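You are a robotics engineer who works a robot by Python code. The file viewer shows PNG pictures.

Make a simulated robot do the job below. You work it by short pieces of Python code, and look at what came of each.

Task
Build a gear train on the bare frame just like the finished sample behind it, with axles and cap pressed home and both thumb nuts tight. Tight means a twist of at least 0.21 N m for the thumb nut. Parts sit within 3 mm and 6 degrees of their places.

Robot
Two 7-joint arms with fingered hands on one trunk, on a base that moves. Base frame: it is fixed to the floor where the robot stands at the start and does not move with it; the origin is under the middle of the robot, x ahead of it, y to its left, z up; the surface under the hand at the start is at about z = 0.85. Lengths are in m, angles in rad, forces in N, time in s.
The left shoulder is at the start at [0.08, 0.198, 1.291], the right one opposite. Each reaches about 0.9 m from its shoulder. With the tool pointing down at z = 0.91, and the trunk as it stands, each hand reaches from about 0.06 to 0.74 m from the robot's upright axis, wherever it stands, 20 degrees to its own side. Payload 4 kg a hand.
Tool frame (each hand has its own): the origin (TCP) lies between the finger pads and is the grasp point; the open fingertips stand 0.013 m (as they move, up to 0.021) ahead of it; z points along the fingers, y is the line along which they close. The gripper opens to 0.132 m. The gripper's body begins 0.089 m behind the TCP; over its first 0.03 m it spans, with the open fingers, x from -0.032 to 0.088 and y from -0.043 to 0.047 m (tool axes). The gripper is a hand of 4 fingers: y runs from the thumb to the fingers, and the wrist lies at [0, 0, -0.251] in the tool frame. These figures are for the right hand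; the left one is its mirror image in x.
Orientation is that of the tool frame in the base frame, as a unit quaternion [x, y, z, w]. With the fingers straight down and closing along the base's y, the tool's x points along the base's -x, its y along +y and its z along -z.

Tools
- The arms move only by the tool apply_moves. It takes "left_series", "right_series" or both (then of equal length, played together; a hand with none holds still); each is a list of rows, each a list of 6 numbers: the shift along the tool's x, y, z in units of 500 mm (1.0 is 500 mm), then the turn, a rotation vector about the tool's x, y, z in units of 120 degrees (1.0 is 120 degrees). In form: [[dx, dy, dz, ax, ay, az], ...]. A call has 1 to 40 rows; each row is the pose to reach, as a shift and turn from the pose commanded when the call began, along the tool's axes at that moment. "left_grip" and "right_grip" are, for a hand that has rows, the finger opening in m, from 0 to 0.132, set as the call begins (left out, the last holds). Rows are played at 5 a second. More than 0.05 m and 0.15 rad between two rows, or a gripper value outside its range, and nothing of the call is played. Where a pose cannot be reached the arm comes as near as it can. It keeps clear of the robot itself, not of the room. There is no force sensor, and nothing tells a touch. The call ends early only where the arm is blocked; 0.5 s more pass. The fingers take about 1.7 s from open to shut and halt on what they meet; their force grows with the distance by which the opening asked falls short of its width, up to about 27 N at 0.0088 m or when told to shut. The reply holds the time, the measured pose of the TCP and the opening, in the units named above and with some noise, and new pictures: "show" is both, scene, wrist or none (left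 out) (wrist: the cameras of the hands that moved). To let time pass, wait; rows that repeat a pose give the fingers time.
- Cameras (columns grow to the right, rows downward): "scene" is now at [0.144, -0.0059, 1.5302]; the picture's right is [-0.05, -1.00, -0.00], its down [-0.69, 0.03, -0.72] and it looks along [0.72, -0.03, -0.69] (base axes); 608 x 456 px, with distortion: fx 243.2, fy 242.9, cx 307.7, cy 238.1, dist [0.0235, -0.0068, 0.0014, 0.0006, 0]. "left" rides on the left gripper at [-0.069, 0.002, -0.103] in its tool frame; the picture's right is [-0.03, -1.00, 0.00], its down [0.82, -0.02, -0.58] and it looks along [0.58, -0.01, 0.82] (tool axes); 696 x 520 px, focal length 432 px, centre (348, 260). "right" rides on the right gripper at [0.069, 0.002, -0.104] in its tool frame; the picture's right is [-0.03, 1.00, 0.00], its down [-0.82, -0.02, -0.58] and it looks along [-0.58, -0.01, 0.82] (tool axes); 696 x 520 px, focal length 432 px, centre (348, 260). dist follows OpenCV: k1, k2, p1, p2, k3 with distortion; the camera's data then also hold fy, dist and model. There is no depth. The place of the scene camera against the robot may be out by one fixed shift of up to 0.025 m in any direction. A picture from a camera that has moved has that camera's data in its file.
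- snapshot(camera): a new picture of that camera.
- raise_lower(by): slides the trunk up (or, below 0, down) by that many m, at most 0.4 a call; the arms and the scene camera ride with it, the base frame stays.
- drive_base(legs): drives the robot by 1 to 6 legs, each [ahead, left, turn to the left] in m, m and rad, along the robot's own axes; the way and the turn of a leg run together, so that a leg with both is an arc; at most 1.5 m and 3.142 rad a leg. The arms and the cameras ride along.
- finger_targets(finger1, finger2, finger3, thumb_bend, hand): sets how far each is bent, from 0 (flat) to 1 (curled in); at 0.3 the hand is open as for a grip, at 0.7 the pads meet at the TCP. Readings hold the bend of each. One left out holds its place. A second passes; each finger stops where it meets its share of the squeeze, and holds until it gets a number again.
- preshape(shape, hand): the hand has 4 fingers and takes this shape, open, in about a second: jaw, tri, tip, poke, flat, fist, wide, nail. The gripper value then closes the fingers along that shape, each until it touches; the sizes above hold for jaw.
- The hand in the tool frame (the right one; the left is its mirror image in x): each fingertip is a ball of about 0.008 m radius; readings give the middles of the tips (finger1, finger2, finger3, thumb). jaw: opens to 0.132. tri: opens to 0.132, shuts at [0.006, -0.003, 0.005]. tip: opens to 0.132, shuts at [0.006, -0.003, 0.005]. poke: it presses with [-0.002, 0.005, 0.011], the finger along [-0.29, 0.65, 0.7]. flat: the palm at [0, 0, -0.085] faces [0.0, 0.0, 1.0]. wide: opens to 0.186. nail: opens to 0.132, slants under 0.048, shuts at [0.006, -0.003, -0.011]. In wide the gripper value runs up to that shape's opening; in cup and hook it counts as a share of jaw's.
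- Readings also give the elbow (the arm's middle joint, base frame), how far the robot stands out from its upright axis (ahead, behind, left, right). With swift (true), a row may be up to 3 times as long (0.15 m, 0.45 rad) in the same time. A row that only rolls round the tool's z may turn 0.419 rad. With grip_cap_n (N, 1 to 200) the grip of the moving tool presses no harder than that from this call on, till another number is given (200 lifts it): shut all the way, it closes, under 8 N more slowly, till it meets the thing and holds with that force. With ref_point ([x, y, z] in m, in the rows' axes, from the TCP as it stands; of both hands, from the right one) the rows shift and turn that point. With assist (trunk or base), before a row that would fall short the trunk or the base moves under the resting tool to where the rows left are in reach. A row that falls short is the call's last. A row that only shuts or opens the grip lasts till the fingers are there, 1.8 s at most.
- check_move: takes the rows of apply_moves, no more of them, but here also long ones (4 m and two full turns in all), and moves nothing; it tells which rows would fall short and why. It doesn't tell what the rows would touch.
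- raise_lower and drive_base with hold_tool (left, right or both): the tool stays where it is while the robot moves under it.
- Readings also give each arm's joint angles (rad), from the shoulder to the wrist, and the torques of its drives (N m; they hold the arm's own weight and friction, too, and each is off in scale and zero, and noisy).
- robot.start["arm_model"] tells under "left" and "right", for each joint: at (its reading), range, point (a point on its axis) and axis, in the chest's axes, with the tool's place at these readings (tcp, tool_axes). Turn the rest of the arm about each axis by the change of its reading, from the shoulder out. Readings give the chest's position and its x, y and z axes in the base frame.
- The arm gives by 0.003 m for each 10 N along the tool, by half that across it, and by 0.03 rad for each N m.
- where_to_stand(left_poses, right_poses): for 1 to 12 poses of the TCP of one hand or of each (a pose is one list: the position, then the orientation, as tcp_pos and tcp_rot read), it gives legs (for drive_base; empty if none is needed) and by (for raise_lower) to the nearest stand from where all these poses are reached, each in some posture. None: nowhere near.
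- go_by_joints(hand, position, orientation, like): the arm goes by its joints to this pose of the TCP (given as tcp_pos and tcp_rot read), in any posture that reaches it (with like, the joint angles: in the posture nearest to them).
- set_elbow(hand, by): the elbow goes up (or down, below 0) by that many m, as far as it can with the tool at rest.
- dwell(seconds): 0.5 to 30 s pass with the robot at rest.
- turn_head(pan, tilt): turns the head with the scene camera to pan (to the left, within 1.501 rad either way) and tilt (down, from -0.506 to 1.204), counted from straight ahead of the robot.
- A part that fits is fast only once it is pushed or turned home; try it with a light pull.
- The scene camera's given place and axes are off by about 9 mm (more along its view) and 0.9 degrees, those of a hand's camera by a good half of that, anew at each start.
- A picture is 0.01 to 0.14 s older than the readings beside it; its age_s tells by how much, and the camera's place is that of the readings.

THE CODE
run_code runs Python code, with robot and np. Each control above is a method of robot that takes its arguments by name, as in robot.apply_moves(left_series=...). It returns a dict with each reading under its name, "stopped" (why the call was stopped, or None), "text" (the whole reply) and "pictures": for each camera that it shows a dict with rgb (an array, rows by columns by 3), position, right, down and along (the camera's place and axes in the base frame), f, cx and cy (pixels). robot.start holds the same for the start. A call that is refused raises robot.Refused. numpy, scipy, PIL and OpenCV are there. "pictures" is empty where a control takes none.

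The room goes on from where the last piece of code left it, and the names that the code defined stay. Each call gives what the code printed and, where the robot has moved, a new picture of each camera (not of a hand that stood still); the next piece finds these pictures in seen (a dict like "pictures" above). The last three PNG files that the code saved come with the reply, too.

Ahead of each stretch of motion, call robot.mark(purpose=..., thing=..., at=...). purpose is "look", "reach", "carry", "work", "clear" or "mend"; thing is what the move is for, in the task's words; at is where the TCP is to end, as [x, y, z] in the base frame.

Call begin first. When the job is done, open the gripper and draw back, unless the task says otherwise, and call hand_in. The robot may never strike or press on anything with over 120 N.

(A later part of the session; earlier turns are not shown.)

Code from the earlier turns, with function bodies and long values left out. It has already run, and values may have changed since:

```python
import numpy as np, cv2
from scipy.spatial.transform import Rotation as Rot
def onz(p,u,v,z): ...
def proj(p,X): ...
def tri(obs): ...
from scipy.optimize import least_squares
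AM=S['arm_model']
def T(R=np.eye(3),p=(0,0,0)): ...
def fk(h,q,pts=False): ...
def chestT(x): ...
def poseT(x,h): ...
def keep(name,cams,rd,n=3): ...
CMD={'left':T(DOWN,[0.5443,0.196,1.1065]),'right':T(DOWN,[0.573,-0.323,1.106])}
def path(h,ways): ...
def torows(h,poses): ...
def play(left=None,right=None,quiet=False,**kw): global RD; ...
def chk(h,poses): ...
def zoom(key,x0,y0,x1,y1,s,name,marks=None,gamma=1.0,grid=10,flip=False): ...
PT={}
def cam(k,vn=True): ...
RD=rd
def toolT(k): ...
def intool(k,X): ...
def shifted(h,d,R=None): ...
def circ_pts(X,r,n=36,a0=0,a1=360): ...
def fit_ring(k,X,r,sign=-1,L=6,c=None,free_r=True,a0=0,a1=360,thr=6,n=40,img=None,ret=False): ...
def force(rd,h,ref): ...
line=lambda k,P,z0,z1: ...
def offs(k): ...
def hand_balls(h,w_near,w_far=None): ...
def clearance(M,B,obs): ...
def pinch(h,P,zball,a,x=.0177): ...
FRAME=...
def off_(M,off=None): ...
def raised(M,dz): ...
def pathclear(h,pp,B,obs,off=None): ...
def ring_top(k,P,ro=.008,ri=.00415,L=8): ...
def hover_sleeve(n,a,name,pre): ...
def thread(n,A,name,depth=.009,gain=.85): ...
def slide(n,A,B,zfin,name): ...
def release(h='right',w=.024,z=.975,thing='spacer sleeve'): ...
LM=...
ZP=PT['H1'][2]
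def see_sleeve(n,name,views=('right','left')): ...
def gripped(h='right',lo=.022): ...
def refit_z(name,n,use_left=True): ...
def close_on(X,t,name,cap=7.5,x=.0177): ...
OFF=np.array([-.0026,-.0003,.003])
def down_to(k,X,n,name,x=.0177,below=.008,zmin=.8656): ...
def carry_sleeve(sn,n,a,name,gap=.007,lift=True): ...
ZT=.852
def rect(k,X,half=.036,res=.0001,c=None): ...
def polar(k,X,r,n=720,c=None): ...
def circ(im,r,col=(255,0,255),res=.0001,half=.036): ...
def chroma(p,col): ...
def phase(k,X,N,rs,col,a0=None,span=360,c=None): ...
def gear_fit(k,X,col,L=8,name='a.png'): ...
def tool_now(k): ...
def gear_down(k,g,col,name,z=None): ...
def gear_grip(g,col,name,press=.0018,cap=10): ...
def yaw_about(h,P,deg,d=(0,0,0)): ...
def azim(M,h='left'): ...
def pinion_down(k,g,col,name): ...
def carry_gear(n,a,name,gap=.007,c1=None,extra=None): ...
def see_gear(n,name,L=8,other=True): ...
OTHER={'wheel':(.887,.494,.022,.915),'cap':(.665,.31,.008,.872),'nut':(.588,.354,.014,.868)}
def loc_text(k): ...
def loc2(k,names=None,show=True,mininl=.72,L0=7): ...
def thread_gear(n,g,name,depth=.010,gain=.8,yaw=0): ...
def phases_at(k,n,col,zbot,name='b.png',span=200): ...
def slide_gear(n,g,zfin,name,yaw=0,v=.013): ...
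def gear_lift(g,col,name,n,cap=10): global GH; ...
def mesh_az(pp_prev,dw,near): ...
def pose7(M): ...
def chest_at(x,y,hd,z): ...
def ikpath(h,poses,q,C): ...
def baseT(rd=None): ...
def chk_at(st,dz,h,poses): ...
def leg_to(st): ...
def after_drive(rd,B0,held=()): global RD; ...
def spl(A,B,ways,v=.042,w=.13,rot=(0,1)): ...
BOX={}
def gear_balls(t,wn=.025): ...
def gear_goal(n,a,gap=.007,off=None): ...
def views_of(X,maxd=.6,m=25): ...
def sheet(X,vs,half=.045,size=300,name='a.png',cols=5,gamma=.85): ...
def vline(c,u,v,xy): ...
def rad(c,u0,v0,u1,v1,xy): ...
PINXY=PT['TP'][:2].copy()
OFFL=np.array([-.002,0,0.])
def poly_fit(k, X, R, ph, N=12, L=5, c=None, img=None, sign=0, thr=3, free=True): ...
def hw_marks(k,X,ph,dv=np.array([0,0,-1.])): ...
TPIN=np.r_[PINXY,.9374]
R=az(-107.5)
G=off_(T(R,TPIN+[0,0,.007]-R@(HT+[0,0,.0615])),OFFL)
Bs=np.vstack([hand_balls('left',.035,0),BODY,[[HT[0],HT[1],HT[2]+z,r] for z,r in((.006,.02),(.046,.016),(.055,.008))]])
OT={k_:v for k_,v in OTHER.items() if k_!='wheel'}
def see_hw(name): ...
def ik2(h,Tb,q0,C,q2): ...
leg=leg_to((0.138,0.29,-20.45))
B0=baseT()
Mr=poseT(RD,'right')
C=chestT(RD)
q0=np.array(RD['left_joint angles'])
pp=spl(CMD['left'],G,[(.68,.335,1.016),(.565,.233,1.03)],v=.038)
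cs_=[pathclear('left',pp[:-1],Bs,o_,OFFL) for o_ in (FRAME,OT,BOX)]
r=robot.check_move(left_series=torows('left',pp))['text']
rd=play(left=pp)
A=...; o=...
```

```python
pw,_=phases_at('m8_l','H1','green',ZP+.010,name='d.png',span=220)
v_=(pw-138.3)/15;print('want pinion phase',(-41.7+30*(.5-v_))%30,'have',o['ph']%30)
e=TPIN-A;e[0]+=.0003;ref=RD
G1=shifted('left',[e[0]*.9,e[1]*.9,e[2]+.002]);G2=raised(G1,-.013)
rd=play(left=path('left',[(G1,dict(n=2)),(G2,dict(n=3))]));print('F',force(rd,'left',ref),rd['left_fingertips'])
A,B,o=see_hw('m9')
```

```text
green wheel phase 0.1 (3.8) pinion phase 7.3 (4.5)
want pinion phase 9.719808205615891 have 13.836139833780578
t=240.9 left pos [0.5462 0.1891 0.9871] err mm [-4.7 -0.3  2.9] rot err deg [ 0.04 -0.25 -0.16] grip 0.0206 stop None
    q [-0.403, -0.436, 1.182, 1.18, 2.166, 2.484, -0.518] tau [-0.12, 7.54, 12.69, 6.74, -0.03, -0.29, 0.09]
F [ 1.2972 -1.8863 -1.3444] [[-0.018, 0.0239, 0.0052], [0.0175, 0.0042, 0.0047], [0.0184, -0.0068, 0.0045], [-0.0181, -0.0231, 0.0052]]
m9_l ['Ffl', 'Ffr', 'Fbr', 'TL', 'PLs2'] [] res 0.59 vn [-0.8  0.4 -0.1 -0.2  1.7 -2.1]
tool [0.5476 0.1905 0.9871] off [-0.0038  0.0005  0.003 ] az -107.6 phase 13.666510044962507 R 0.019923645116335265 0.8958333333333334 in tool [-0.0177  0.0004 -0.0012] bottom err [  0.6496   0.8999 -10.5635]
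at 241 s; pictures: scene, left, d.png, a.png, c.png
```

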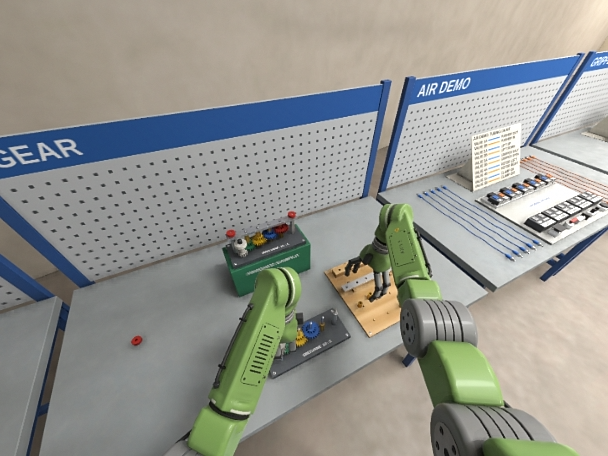

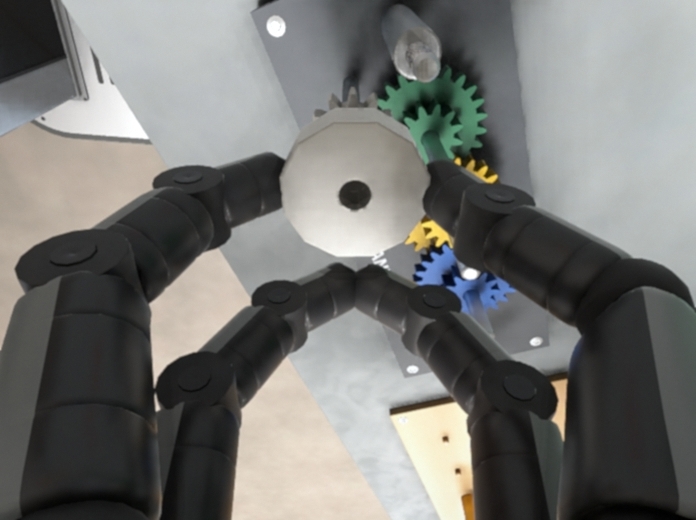

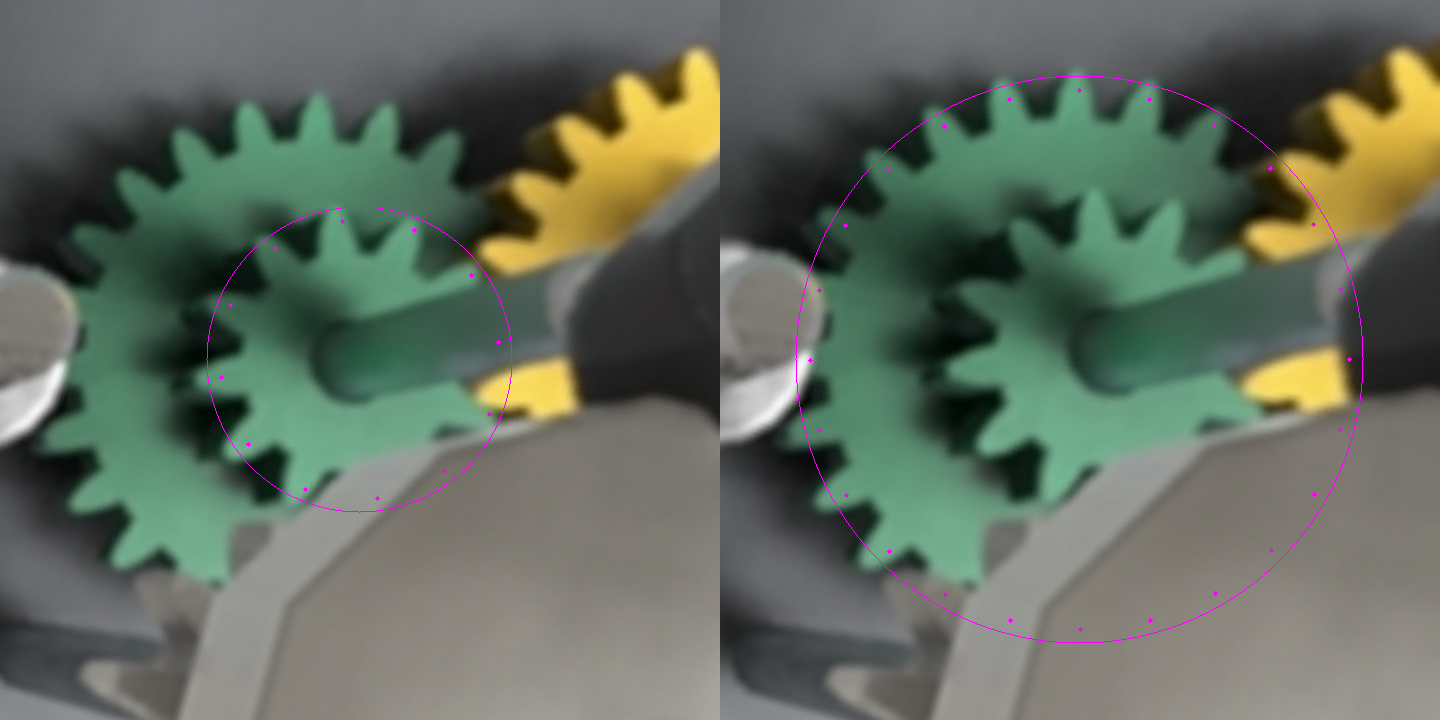

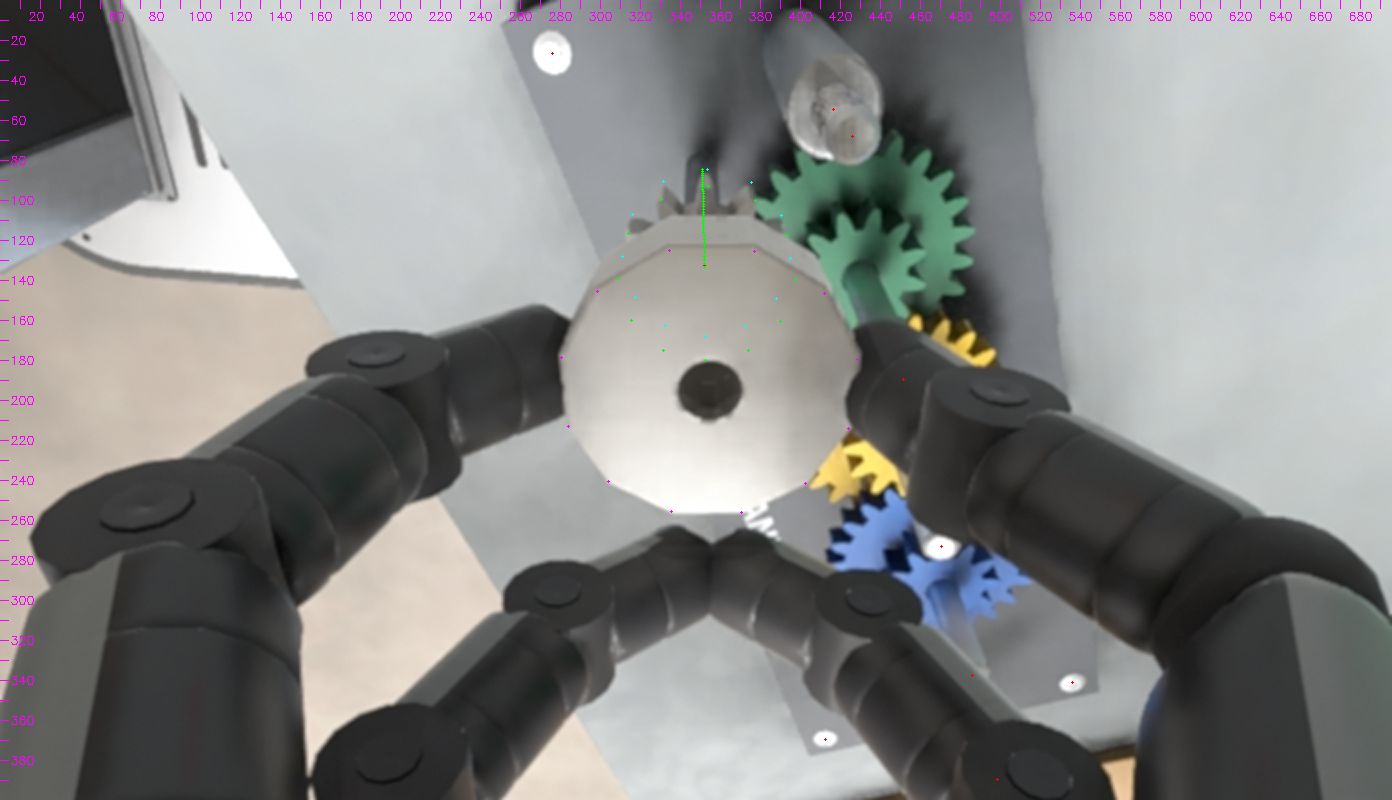

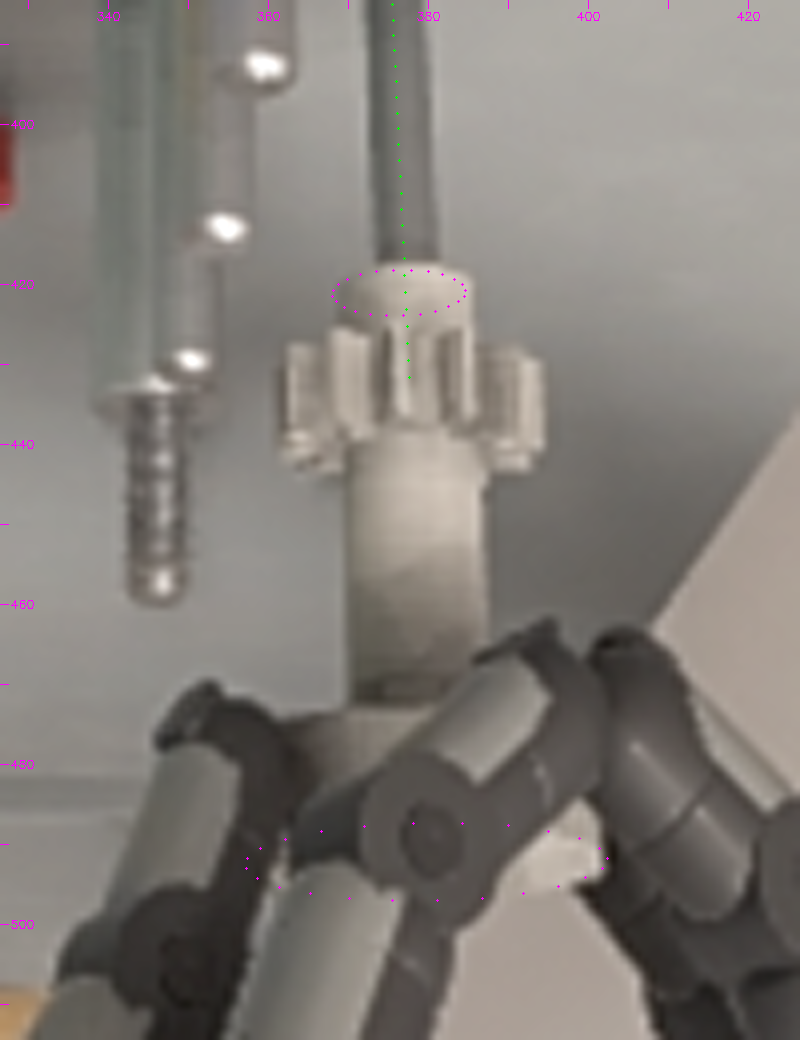

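```python
e=TPIN-B;ref=RD
G1=yaw_about('left',B,-1.5,[e[0]*.5,e[1]*.6,ZP+.0135-A[2]])
rd=play(left=path('left',[(raised(G1,.004),dict(v=.013)),(G1,dict(n=1))]));print('F',force(rd,'left',ref),rd['left_fingertips'])
A,B,o=see_hw('m10');print(A[2]-ZP)
zoom('m10_l',280,60,520,260,5,'b.png',gamma=.8)
```

```text
t=242.3 left pos [0.547  0.1886 0.9392] err mm [-3.2 -0.3  2.2] rot err deg [ 0.16 -0.03 -0.06] grip 0.0205 stop None
    q [-0.407, -0.382, 1.011, 1.206, 2.286, 2.316, -0.419] tau [0.83, 8.37, 12.17, 6.53, -0.3, -0.41, 0.07]
F [-3.3598 -0.364   2.6099] [[-0.018, 0.0239, 0.0052], [0.0175, 0.0042, 0.0047], [0.0184, -0.0068, 0.0045], [-0.0181, -0.0231, 0.0052]]
m10_l ['Ffl', 'Ffr', 'TL', 'PLs2'] [] res 0.48 vn [-1.7  0.2  1.4 -0.2 -0.1 -0.4]
tool [0.547  0.1897 0.9398] off [-0.0032  0.0003  0.0025] az -109.0 phase 12.99697812633866 R 0.019905734910420258 0.9166666666666666 in tool [-0.0176  0.0005 -0.0012] bottom err [  0.1287   0.1264 -57.9041]
0.01328435385054827
at 242 s; pictures: scene, left, a.png, c.png, b.png
```

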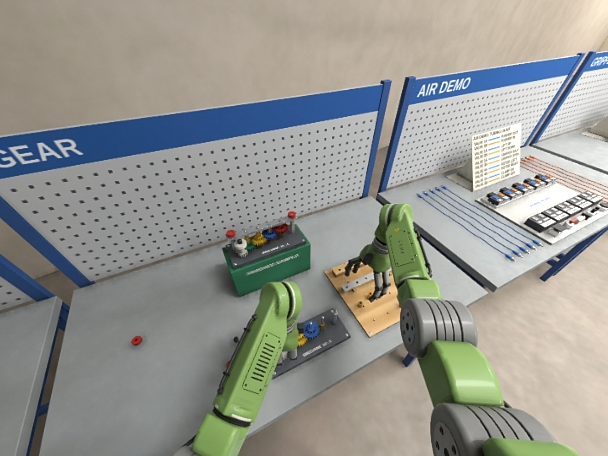

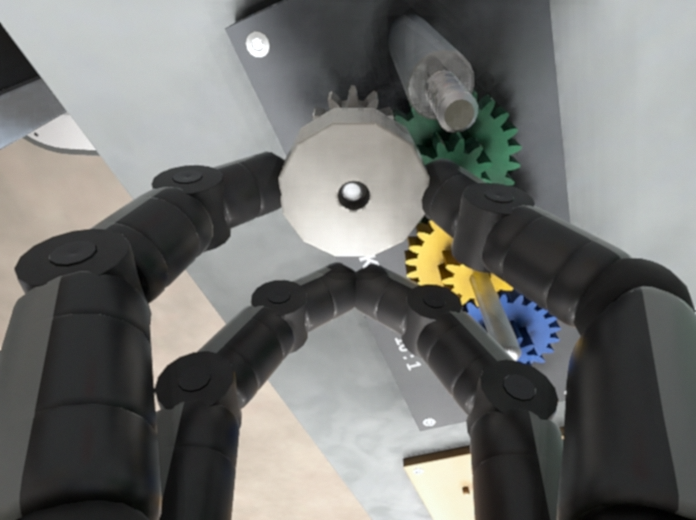

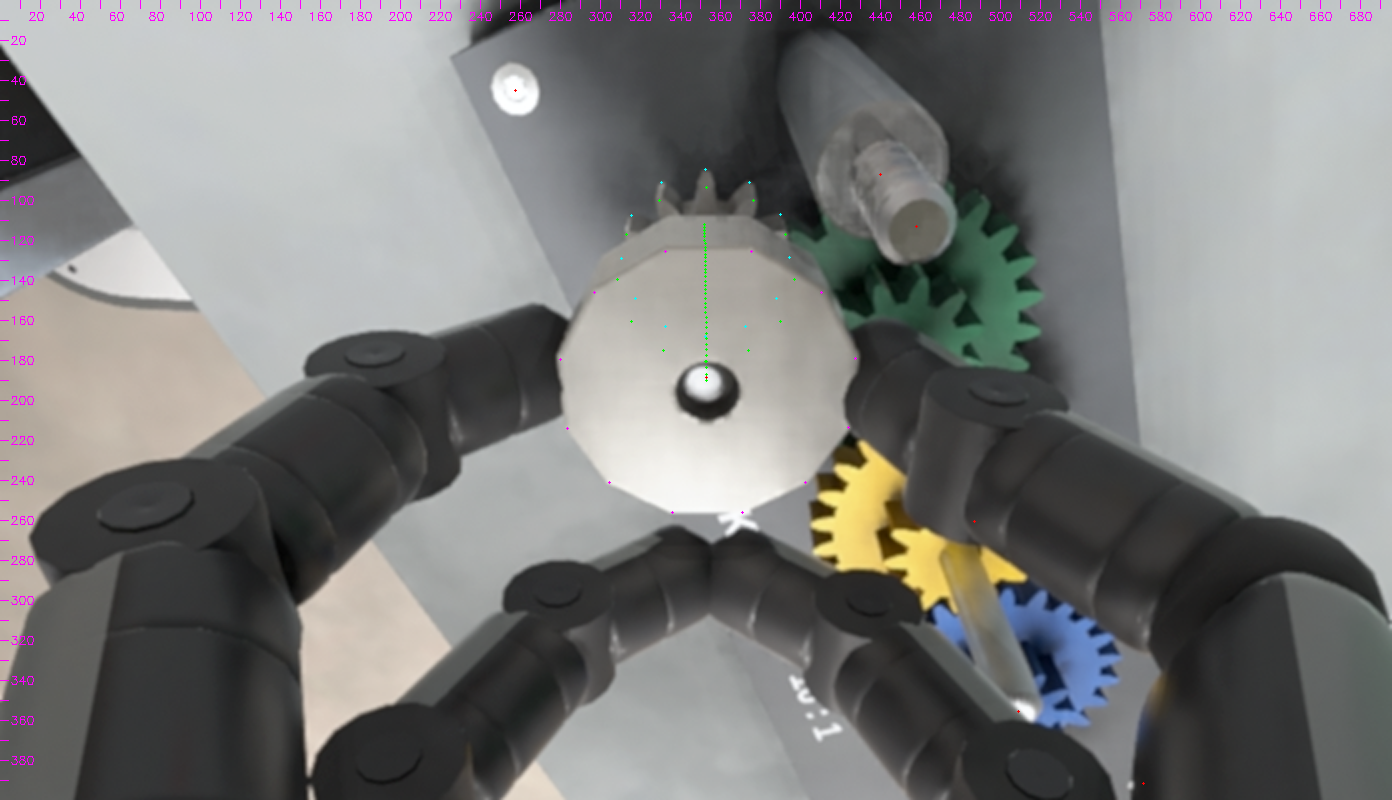

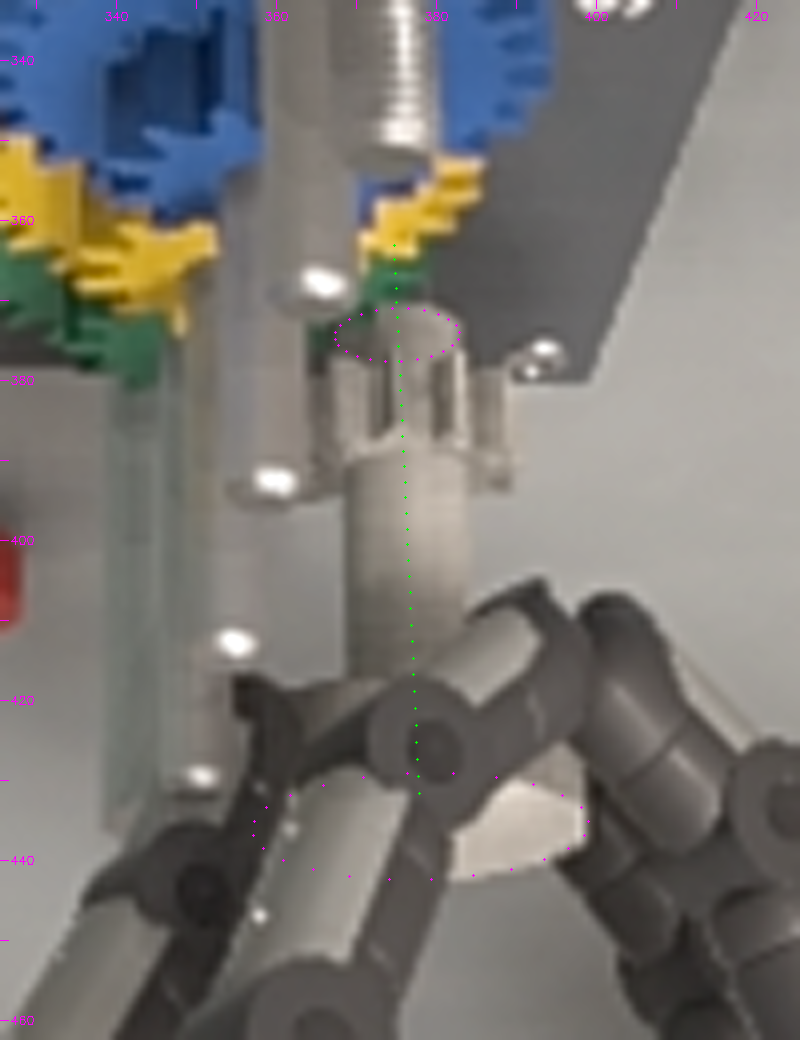

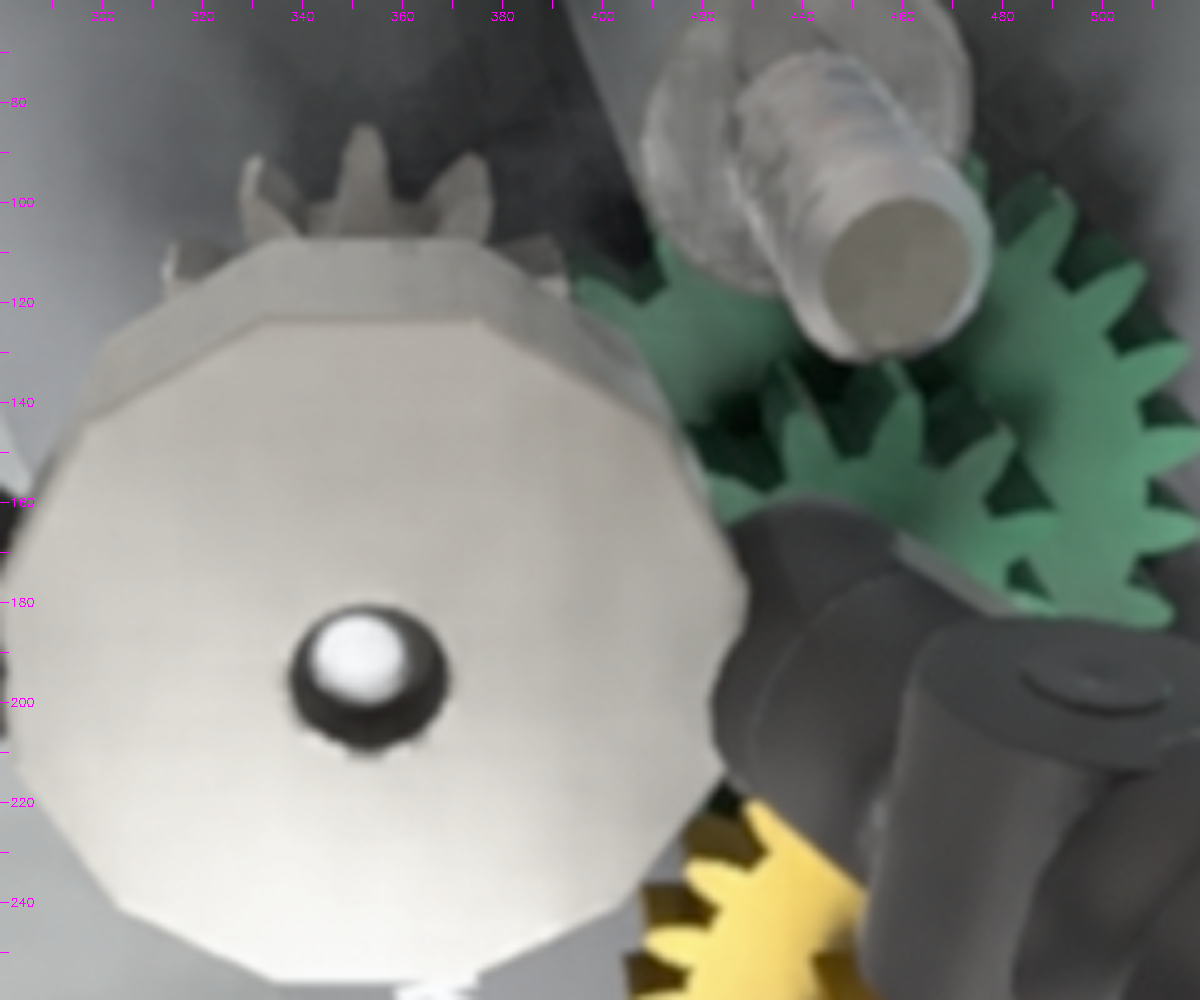

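```python
ref=RD;G1=yaw_about('left',B,-.4,[-.0003,0,ZP-.0002-A[2]])
rd=play(left=path('left',[(G1,dict(v=.0036))]));print('F',force(rd,'left',ref),rd['left_fingertips'])
A,B,o=see_hw('m11');print(A[2]-ZP)
zoom('m11_l',280,60,520,260,5,'b.png',gamma=.8)
```

```text
t=243.4 left pos [0.5463 0.1888 0.9261] err mm [-3.5 -0.2  2.5] rot err deg [ 0.25  0.04 -0.14] grip 0.0205 stop None
    q [-0.408, -0.367, 0.967, 1.203, 2.318, 2.269, -0.394] tau [0.58, 7.99, 11.59, 6.29, -0.23, -0.49, 0.05]
F [-0.3001  0.6633  1.6216] [[-0.018, 0.0239, 0.0052], [0.0175, 0.0042, 0.0047], [0.0184, -0.0068, 0.0045], [-0.0181, -0.0231, 0.0052]]
m11_l ['Ffl', 'Ffr', 'TL', 'PLs2'] ['X_c'] res 1.03 vn [ 0.1 -0.4 -0.3 -1.4  1.1 -0.9]
tool [0.5467 0.1891 0.9272] off [-0.0032  0.      0.0032] az -109.4 phase 12.900754004638728 R 0.019884066260180026 0.9375 in tool [-0.0178  0.0005 -0.0012] bottom err [ -0.0813  -0.3112 -70.4871]
0.0007013586681925421
at 243 s; pictures: scene, left, a.png, c.png, b.png
```

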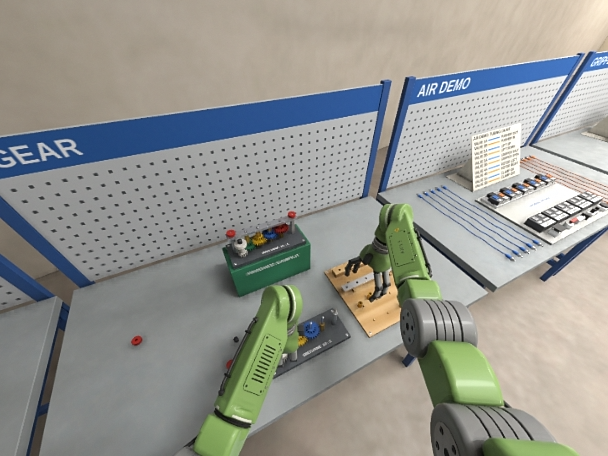

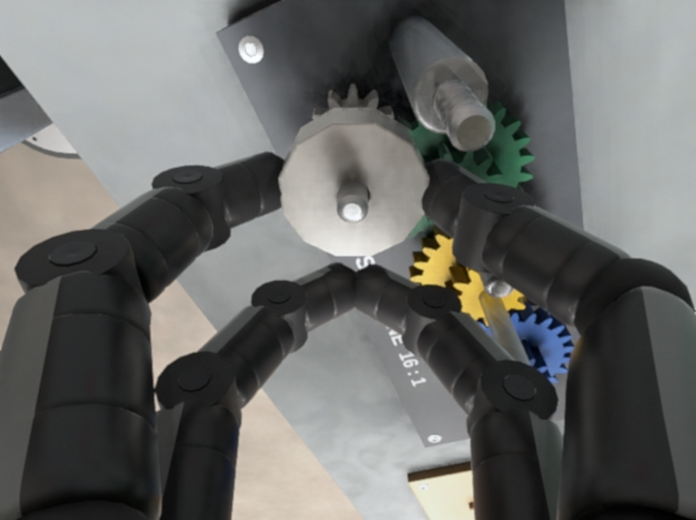

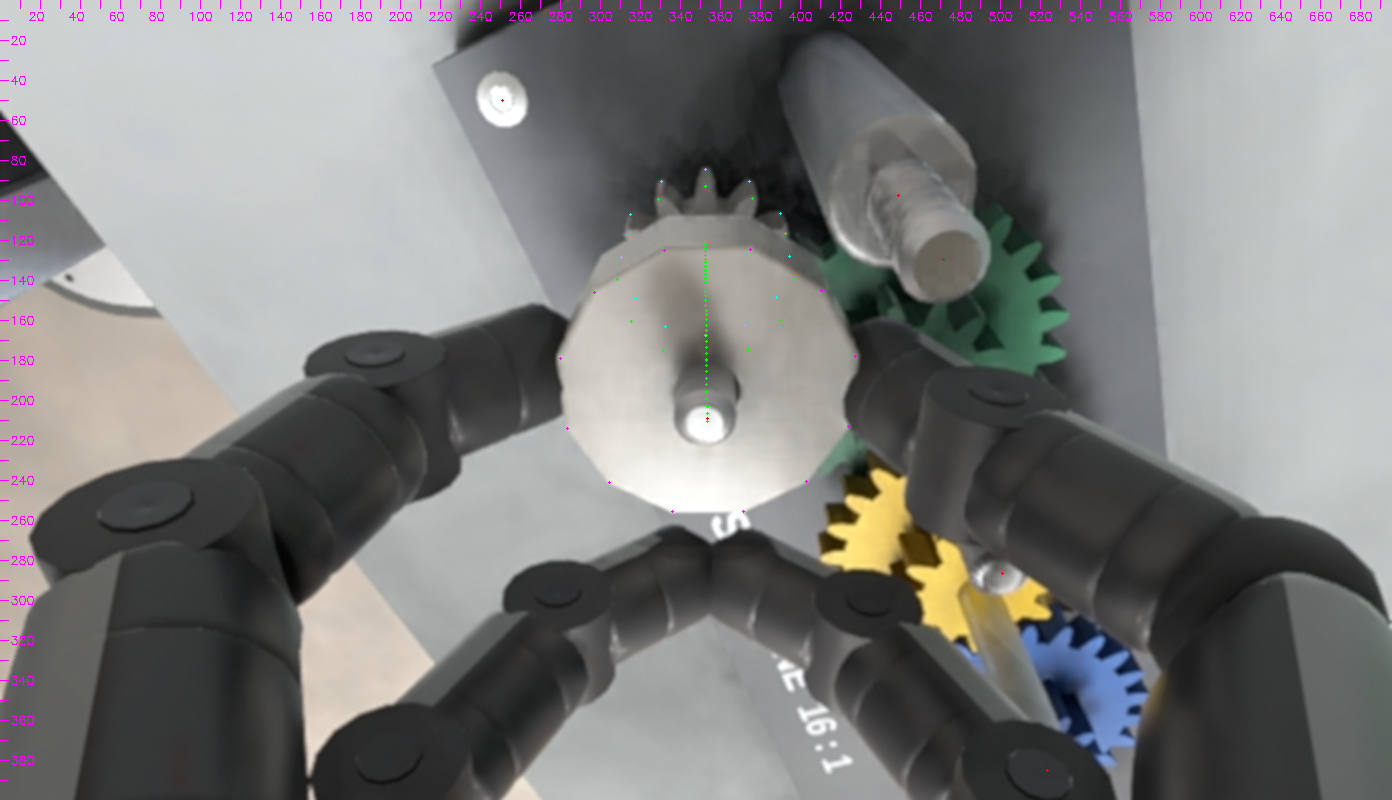

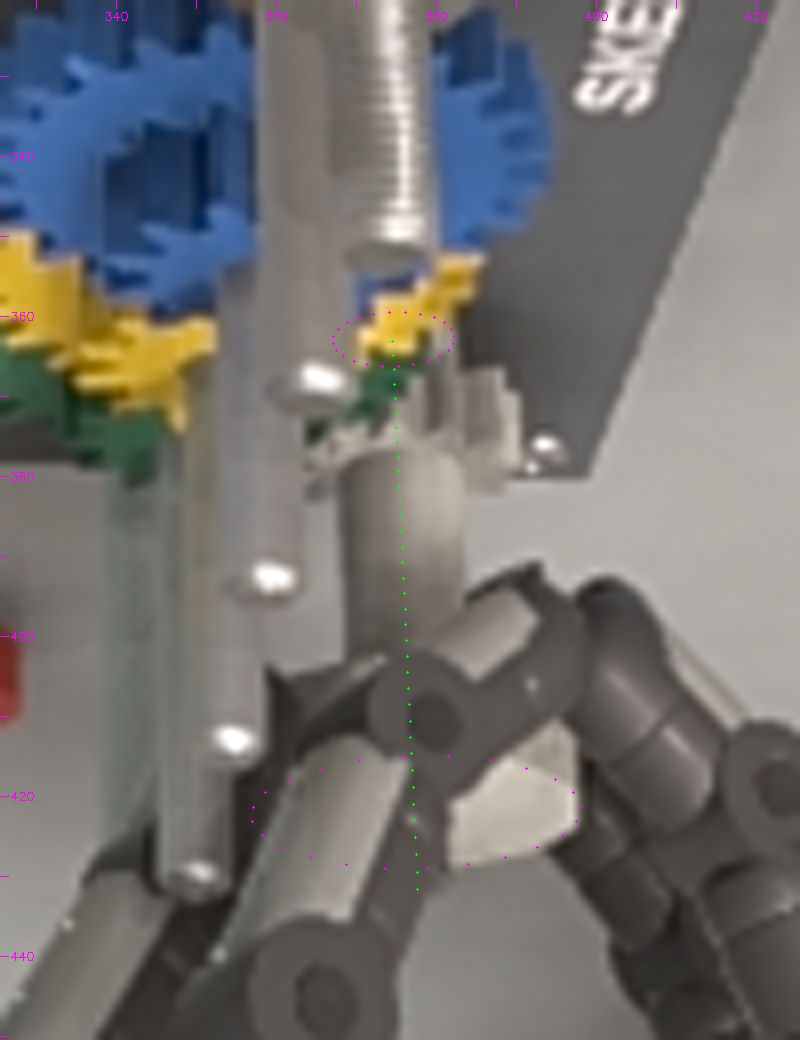

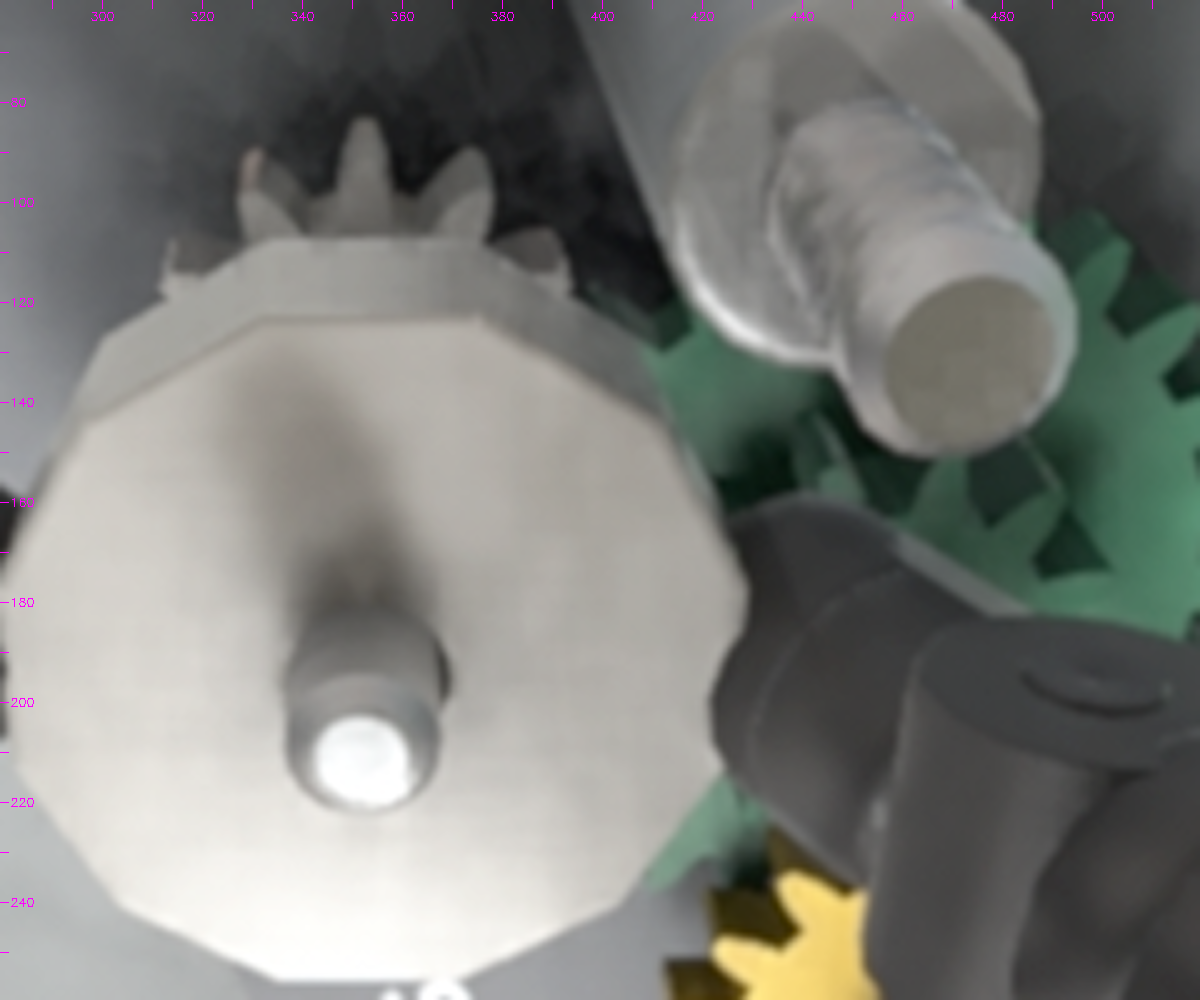

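```python
CAP,res=tri([(cam('a8_r'),630.5,274.3),(cam('a1_l'),417.5,109.5),(cam('m1_r'),262,397.3)]);print(CAP,res)
release('left',w=.046,z=.98,thing='handwheel')
FRAME['hw']=(PINXY[0],PINXY[1],.0198,ZP+.0615);OTHER.pop('wheel',None)
keep('n1',['left','right'],RD);k='n1_l';loc2(k,mininl=.7)
o=poly_fit(k,np.r_[PINXY,ZP+.0615],.0197,12.9,sign=-1,L=4);print({a:o[a] for a in o if a!='E'})
zoom(k,200,0,560,300,3,'a.png',marks=hw_marks(k,np.r_[PINXY,ZP+.0615],o['ph'])+[(proj(cam(k),[PT[m] for m in LM]),(255,0,0))],gamma=.9)
obs={k_:v for k_,v in FRAME.items() if k_ not in('PIN','hw')}
for a in list(range(-130,-90,5)):
    M=pinch('left',PINXY,ZP+.072,a)
    print(a,[clearance(raised(M,dz),hand_balls('left',w,wf),obs) for dz,w,wf in((0,.013,0),(0,.024,.024),(.012,0,0))])
NUTA=onz(cam('m7_l'),65,213,ZT+.015);print('nutA',NUTA)
```

```text
[0.6722 0.3241 0.8644] [array([ 0.6, -0.1]), array([-0.7,  0.5]), array([-0.4, -0.2])]
n1_l ['Ffl', 'Ffr', 'T2', 'TP', 'TL', 'PLs2'] ['X_a', 'X_b', 'X_c'] res 1.99 vn [-1.7 -0.4 -0.   1.6  1.3 -0. ]
{'X': array([0.552 , 0.2059, 0.9277]), 'ph': np.float64(12.57430066465374), 'R': np.float64(0.02012535890122164), 'inl': np.float64(1.0)}
-130 [(0.0033, 'H1'), (-0.0007, 'H1'), (0.0162, 'H1')]
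-125 [(0.0038, 'H1'), (-0.0, 'H1'), (0.016399999999999998, 'H1')]
-120 [(0.0047, 'H1'), (0.0013, 'H1'), (0.016800000000000002, 'H1')]
-115 [(0.006, 'H1'), (0.0031, 'H1'), (0.016, 'PLst')]
-110 [(0.0076, 'H1'), (0.0053, 'H1'), (0.0146, 'PLst')]
-105 [(0.0095, 'H1'), (0.0064, 'H1'), (0.013099999999999999, 'PLst')]
-100 [(0.0085, 'H1'), (0.003, 'H1'), (0.011699999999999999, 'PLst')]
-95 [(0.0056, 'H1'), (-0.0002, 'H1'), (0.010199999999999999, 'PLst')]
nutA [0.6033 0.3527 0.867 ]
at 246 s; pictures: scene, left, a.png
```

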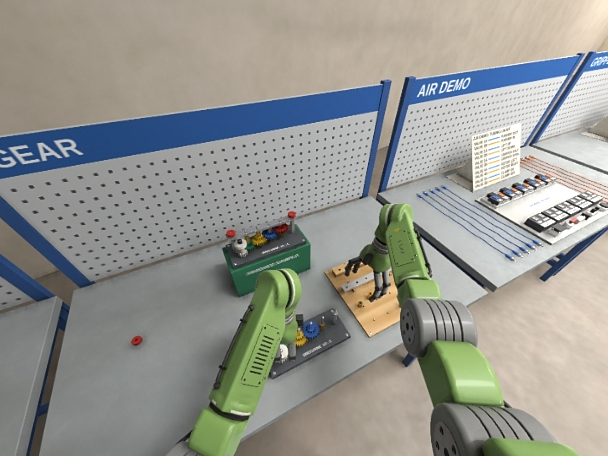

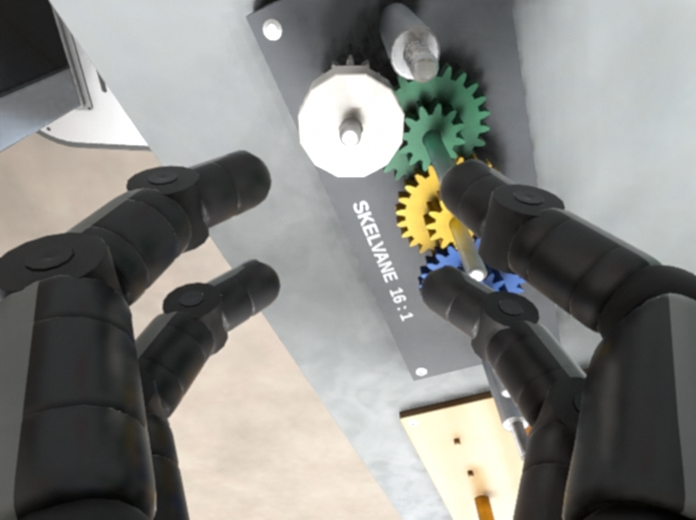

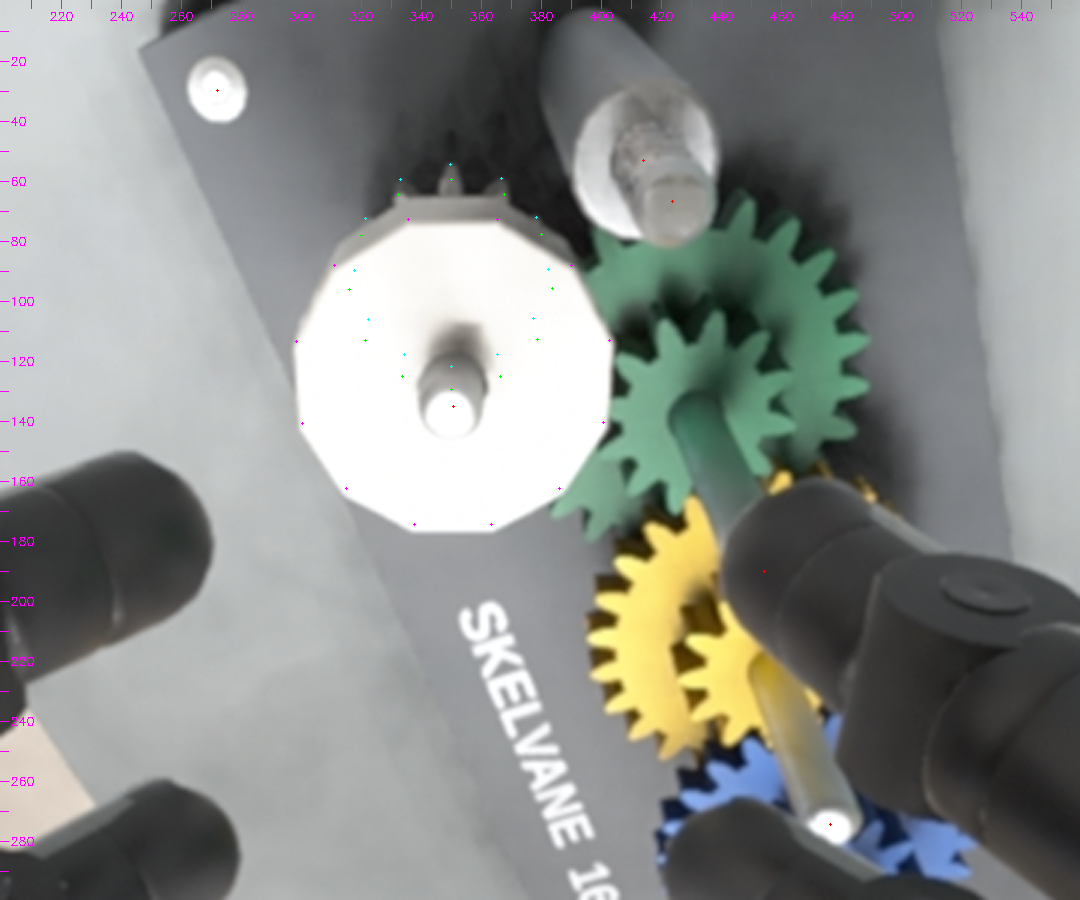

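```python
kr='n1_r';loc2(kr,['Ffr','Fbr','TR'],mininl=.6);cr=cam(kr)
zoom(kr,330,350,420,460,9,'c.png',marks=[(proj(cr,circ_pts(np.r_[PINXY,ZP+z],.0197,24)),(255,0,255)) for z in(.050,.0615)]+[line(kr,PINXY,.93,.9374)],gamma=.9)
CAP[2]=ZT+.0145;OTHER['cap']=(CAP[0],CAP[1],.0075,CAP[2]);OTHER['nut']=(.6,.353,.016,ZT+.015)
OFFL=np.array([-.003,0,.002])
G=off_(pinch('left',CAP,ZT+.009+.024,-107),OFFL);robot.mark(purpose='reach',thing='cap',at=list(G[:3,3]-[0,0,.024]))
pp=spl(CMD['left'],G,[(.60,.245,.992),(.66,.30,.94)],v=.038)
Bs=hand_balls('left',.046);cs_=[pathclear('left',pp,Bs,o_,OFFL) for o_ in (FRAME,OTHER,BOX)];print(cs_);print([np.round(p[:3,3],3).tolist() for p in pp])
r=robot.check_move(left_series=torows('left',pp))['text'];assert 'every row' in r,r
assert min(c_[0] for c_ in cs_)>.008
rd=play(left=pp,left_grip=.03)
keep('n2',['left'],RD);k='n2_l';c=cam(k)
def cap_marks(k,X,c=None):
    c=c or cam(k);return [(proj(c,circ_pts(X,.0041,20)),(255,0,255)),(proj(c,circ_pts(X-[0,0,.0036],.0074,24)),(0,255,0)),(proj(c,circ_pts(X-[0,0,.0145],.0074,24)),(0,255,255))]
zoom(k,280,90,430,230,7,'a.png',marks=cap_marks(k,CAP),gamma=.7)
```

```text
n1_r ['Ffr', 'Fbr'] ['X_a', 'X_b', 'X_c'] res 0.35 vn [ 0.3  0.2  0.4  0.6  0.2 -0.4]
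[(0.0219, 'PLst', 0), (0.0217, 'cap', 7), (0.1, 'box0_13', 7)]
[[0.562, 0.203, 0.986], [0.583, 0.227, 0.993], [0.605, 0.25, 0.99], [0.627, 0.271, 0.978], [0.647, 0.289, 0.959], [0.663, 0.302, 0.934], [0.669, 0.307, 0.903], [0.67, 0.307, 0.888]]
t=248.0 left pos [0.6663 0.3079 0.8925] err mm [-3.8  0.7  4.5] rot err deg [-0.09 -0.07 -0.09] grip 0.0278 stop None
    q [0.019, -0.188, 0.873, 0.997, 2.447, 2.065, -0.654] tau [-0.5, 9.97, 12.53, 6.54, -0.01, -0.26, 0.05]
at 248 s; pictures: scene, left, c.png, a.png
```

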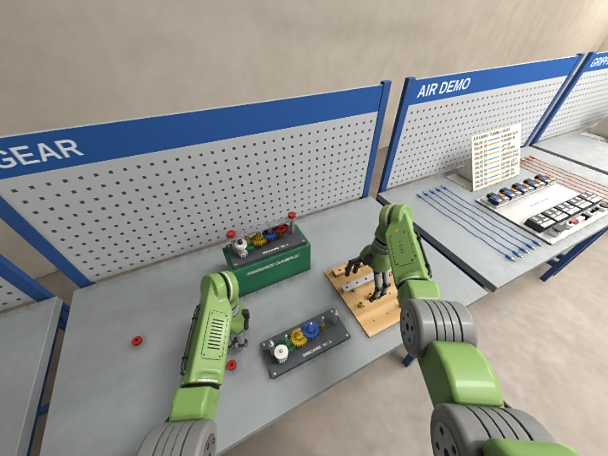

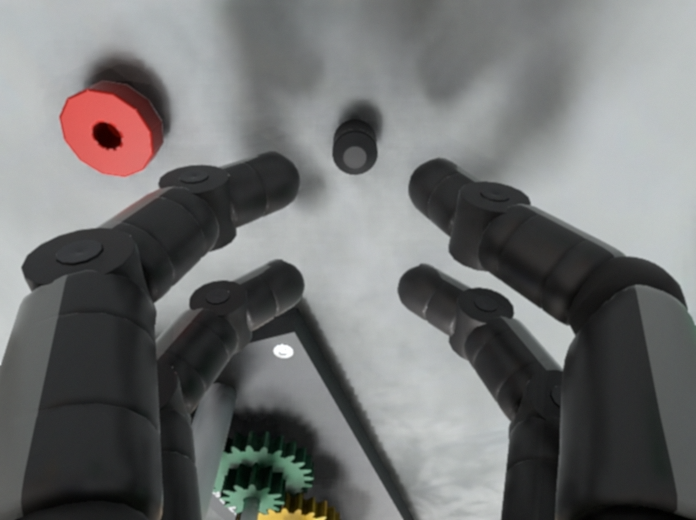

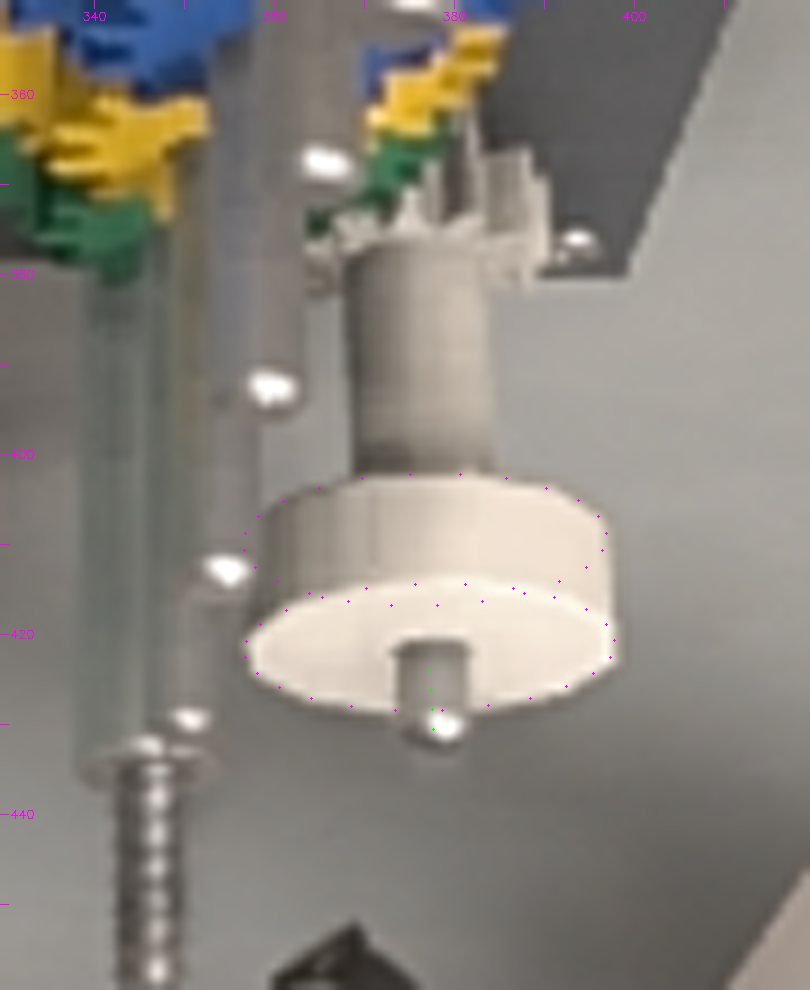

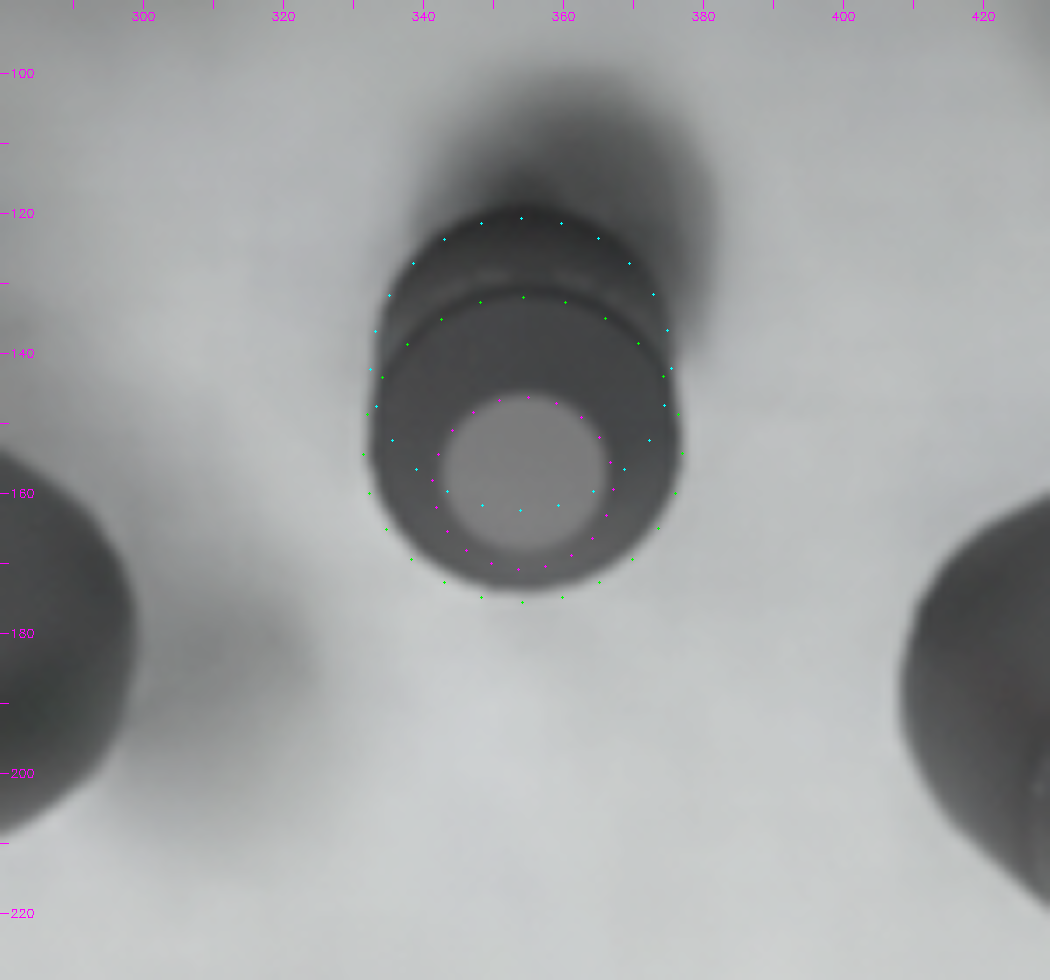

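```python
def cap_fit(k,X,L=6):
    o=fit_ring(k,X,.00372,sign=-1,L=L,thr=2,free_r=True);return o
k='n2_l';o=cap_fit(k,CAP);print(o['X'],o['r'],o['inl'],intool(k,o['X']));CAP=o['X']
NUTA=poly_fit(k,onz(cam(k),107,134,ZT+.015),.014,0,sign=0,L=6);print({a:NUTA[a] for a in NUTA if a!='E'})
M=toolT(k);now=(M@[-.0178,0,0,1])[:3];d=CAP-now;d[2]=ZT+.0135-tool_now(k)[2,3];print(d);ref=RD
G=shifted('left',d)
rd=play(left=path('left',[(raised(G,.013),dict(n=1)),(raised(G,.003),dict(n=1)),(G,dict(n=1))]));print('F',force(rd,'left',ref),rd['left_fingertips'])
keep('n3',['left'],RD);k='n3_l';o=cap_fit(k,CAP);print(o['X'],o['r'],o['inl'],intool(k,o['X']),tool_now(k)[:3,3])
zoom(k,260,110,450,250,6,'a.png',marks=cap_marks(k,o['X']),gamma=.7)
```

```text
[0.6724 0.3246 0.8665] 0.0036683909194214328 1.0 [-0.0173 -0.      0.0264]
{'X': array([0.6008, 0.3515, 0.867 ]), 'ph': np.float64(5.273107216853473), 'R': np.float64(0.013663978719876752), 'inl': np.float64(0.9791666666666666)}
[-0.0002 -0.0005 -0.0273]
t=248.7 left pos [0.6681 0.3057 0.864 ] err mm [-1.8 -1.   3.3] rot err deg [-0.16  0.02 -0.09] grip 0.0278 stop None
    q [0.016, -0.15, 0.791, 0.972, 2.499, 1.967, -0.6] tau [0.66, 9.0, 11.29, 6.16, -0.06, -0.34, 0.04]
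F [ 0.6927 -2.0548  1.6262] [[-0.018, 0.0235, 0.0057], [0.0184, 0.0233, 0.0062], [0.0183, -0.0225, 0.0044], [-0.0182, -0.0233, 0.0062]]
[0.6733 0.3257 0.8665] 0.0036162176005425923 1.0 [-0.0193  0.0006 -0.0022] [0.6681 0.3066 0.8642]
at 249 s; pictures: scene, left, a.png
```

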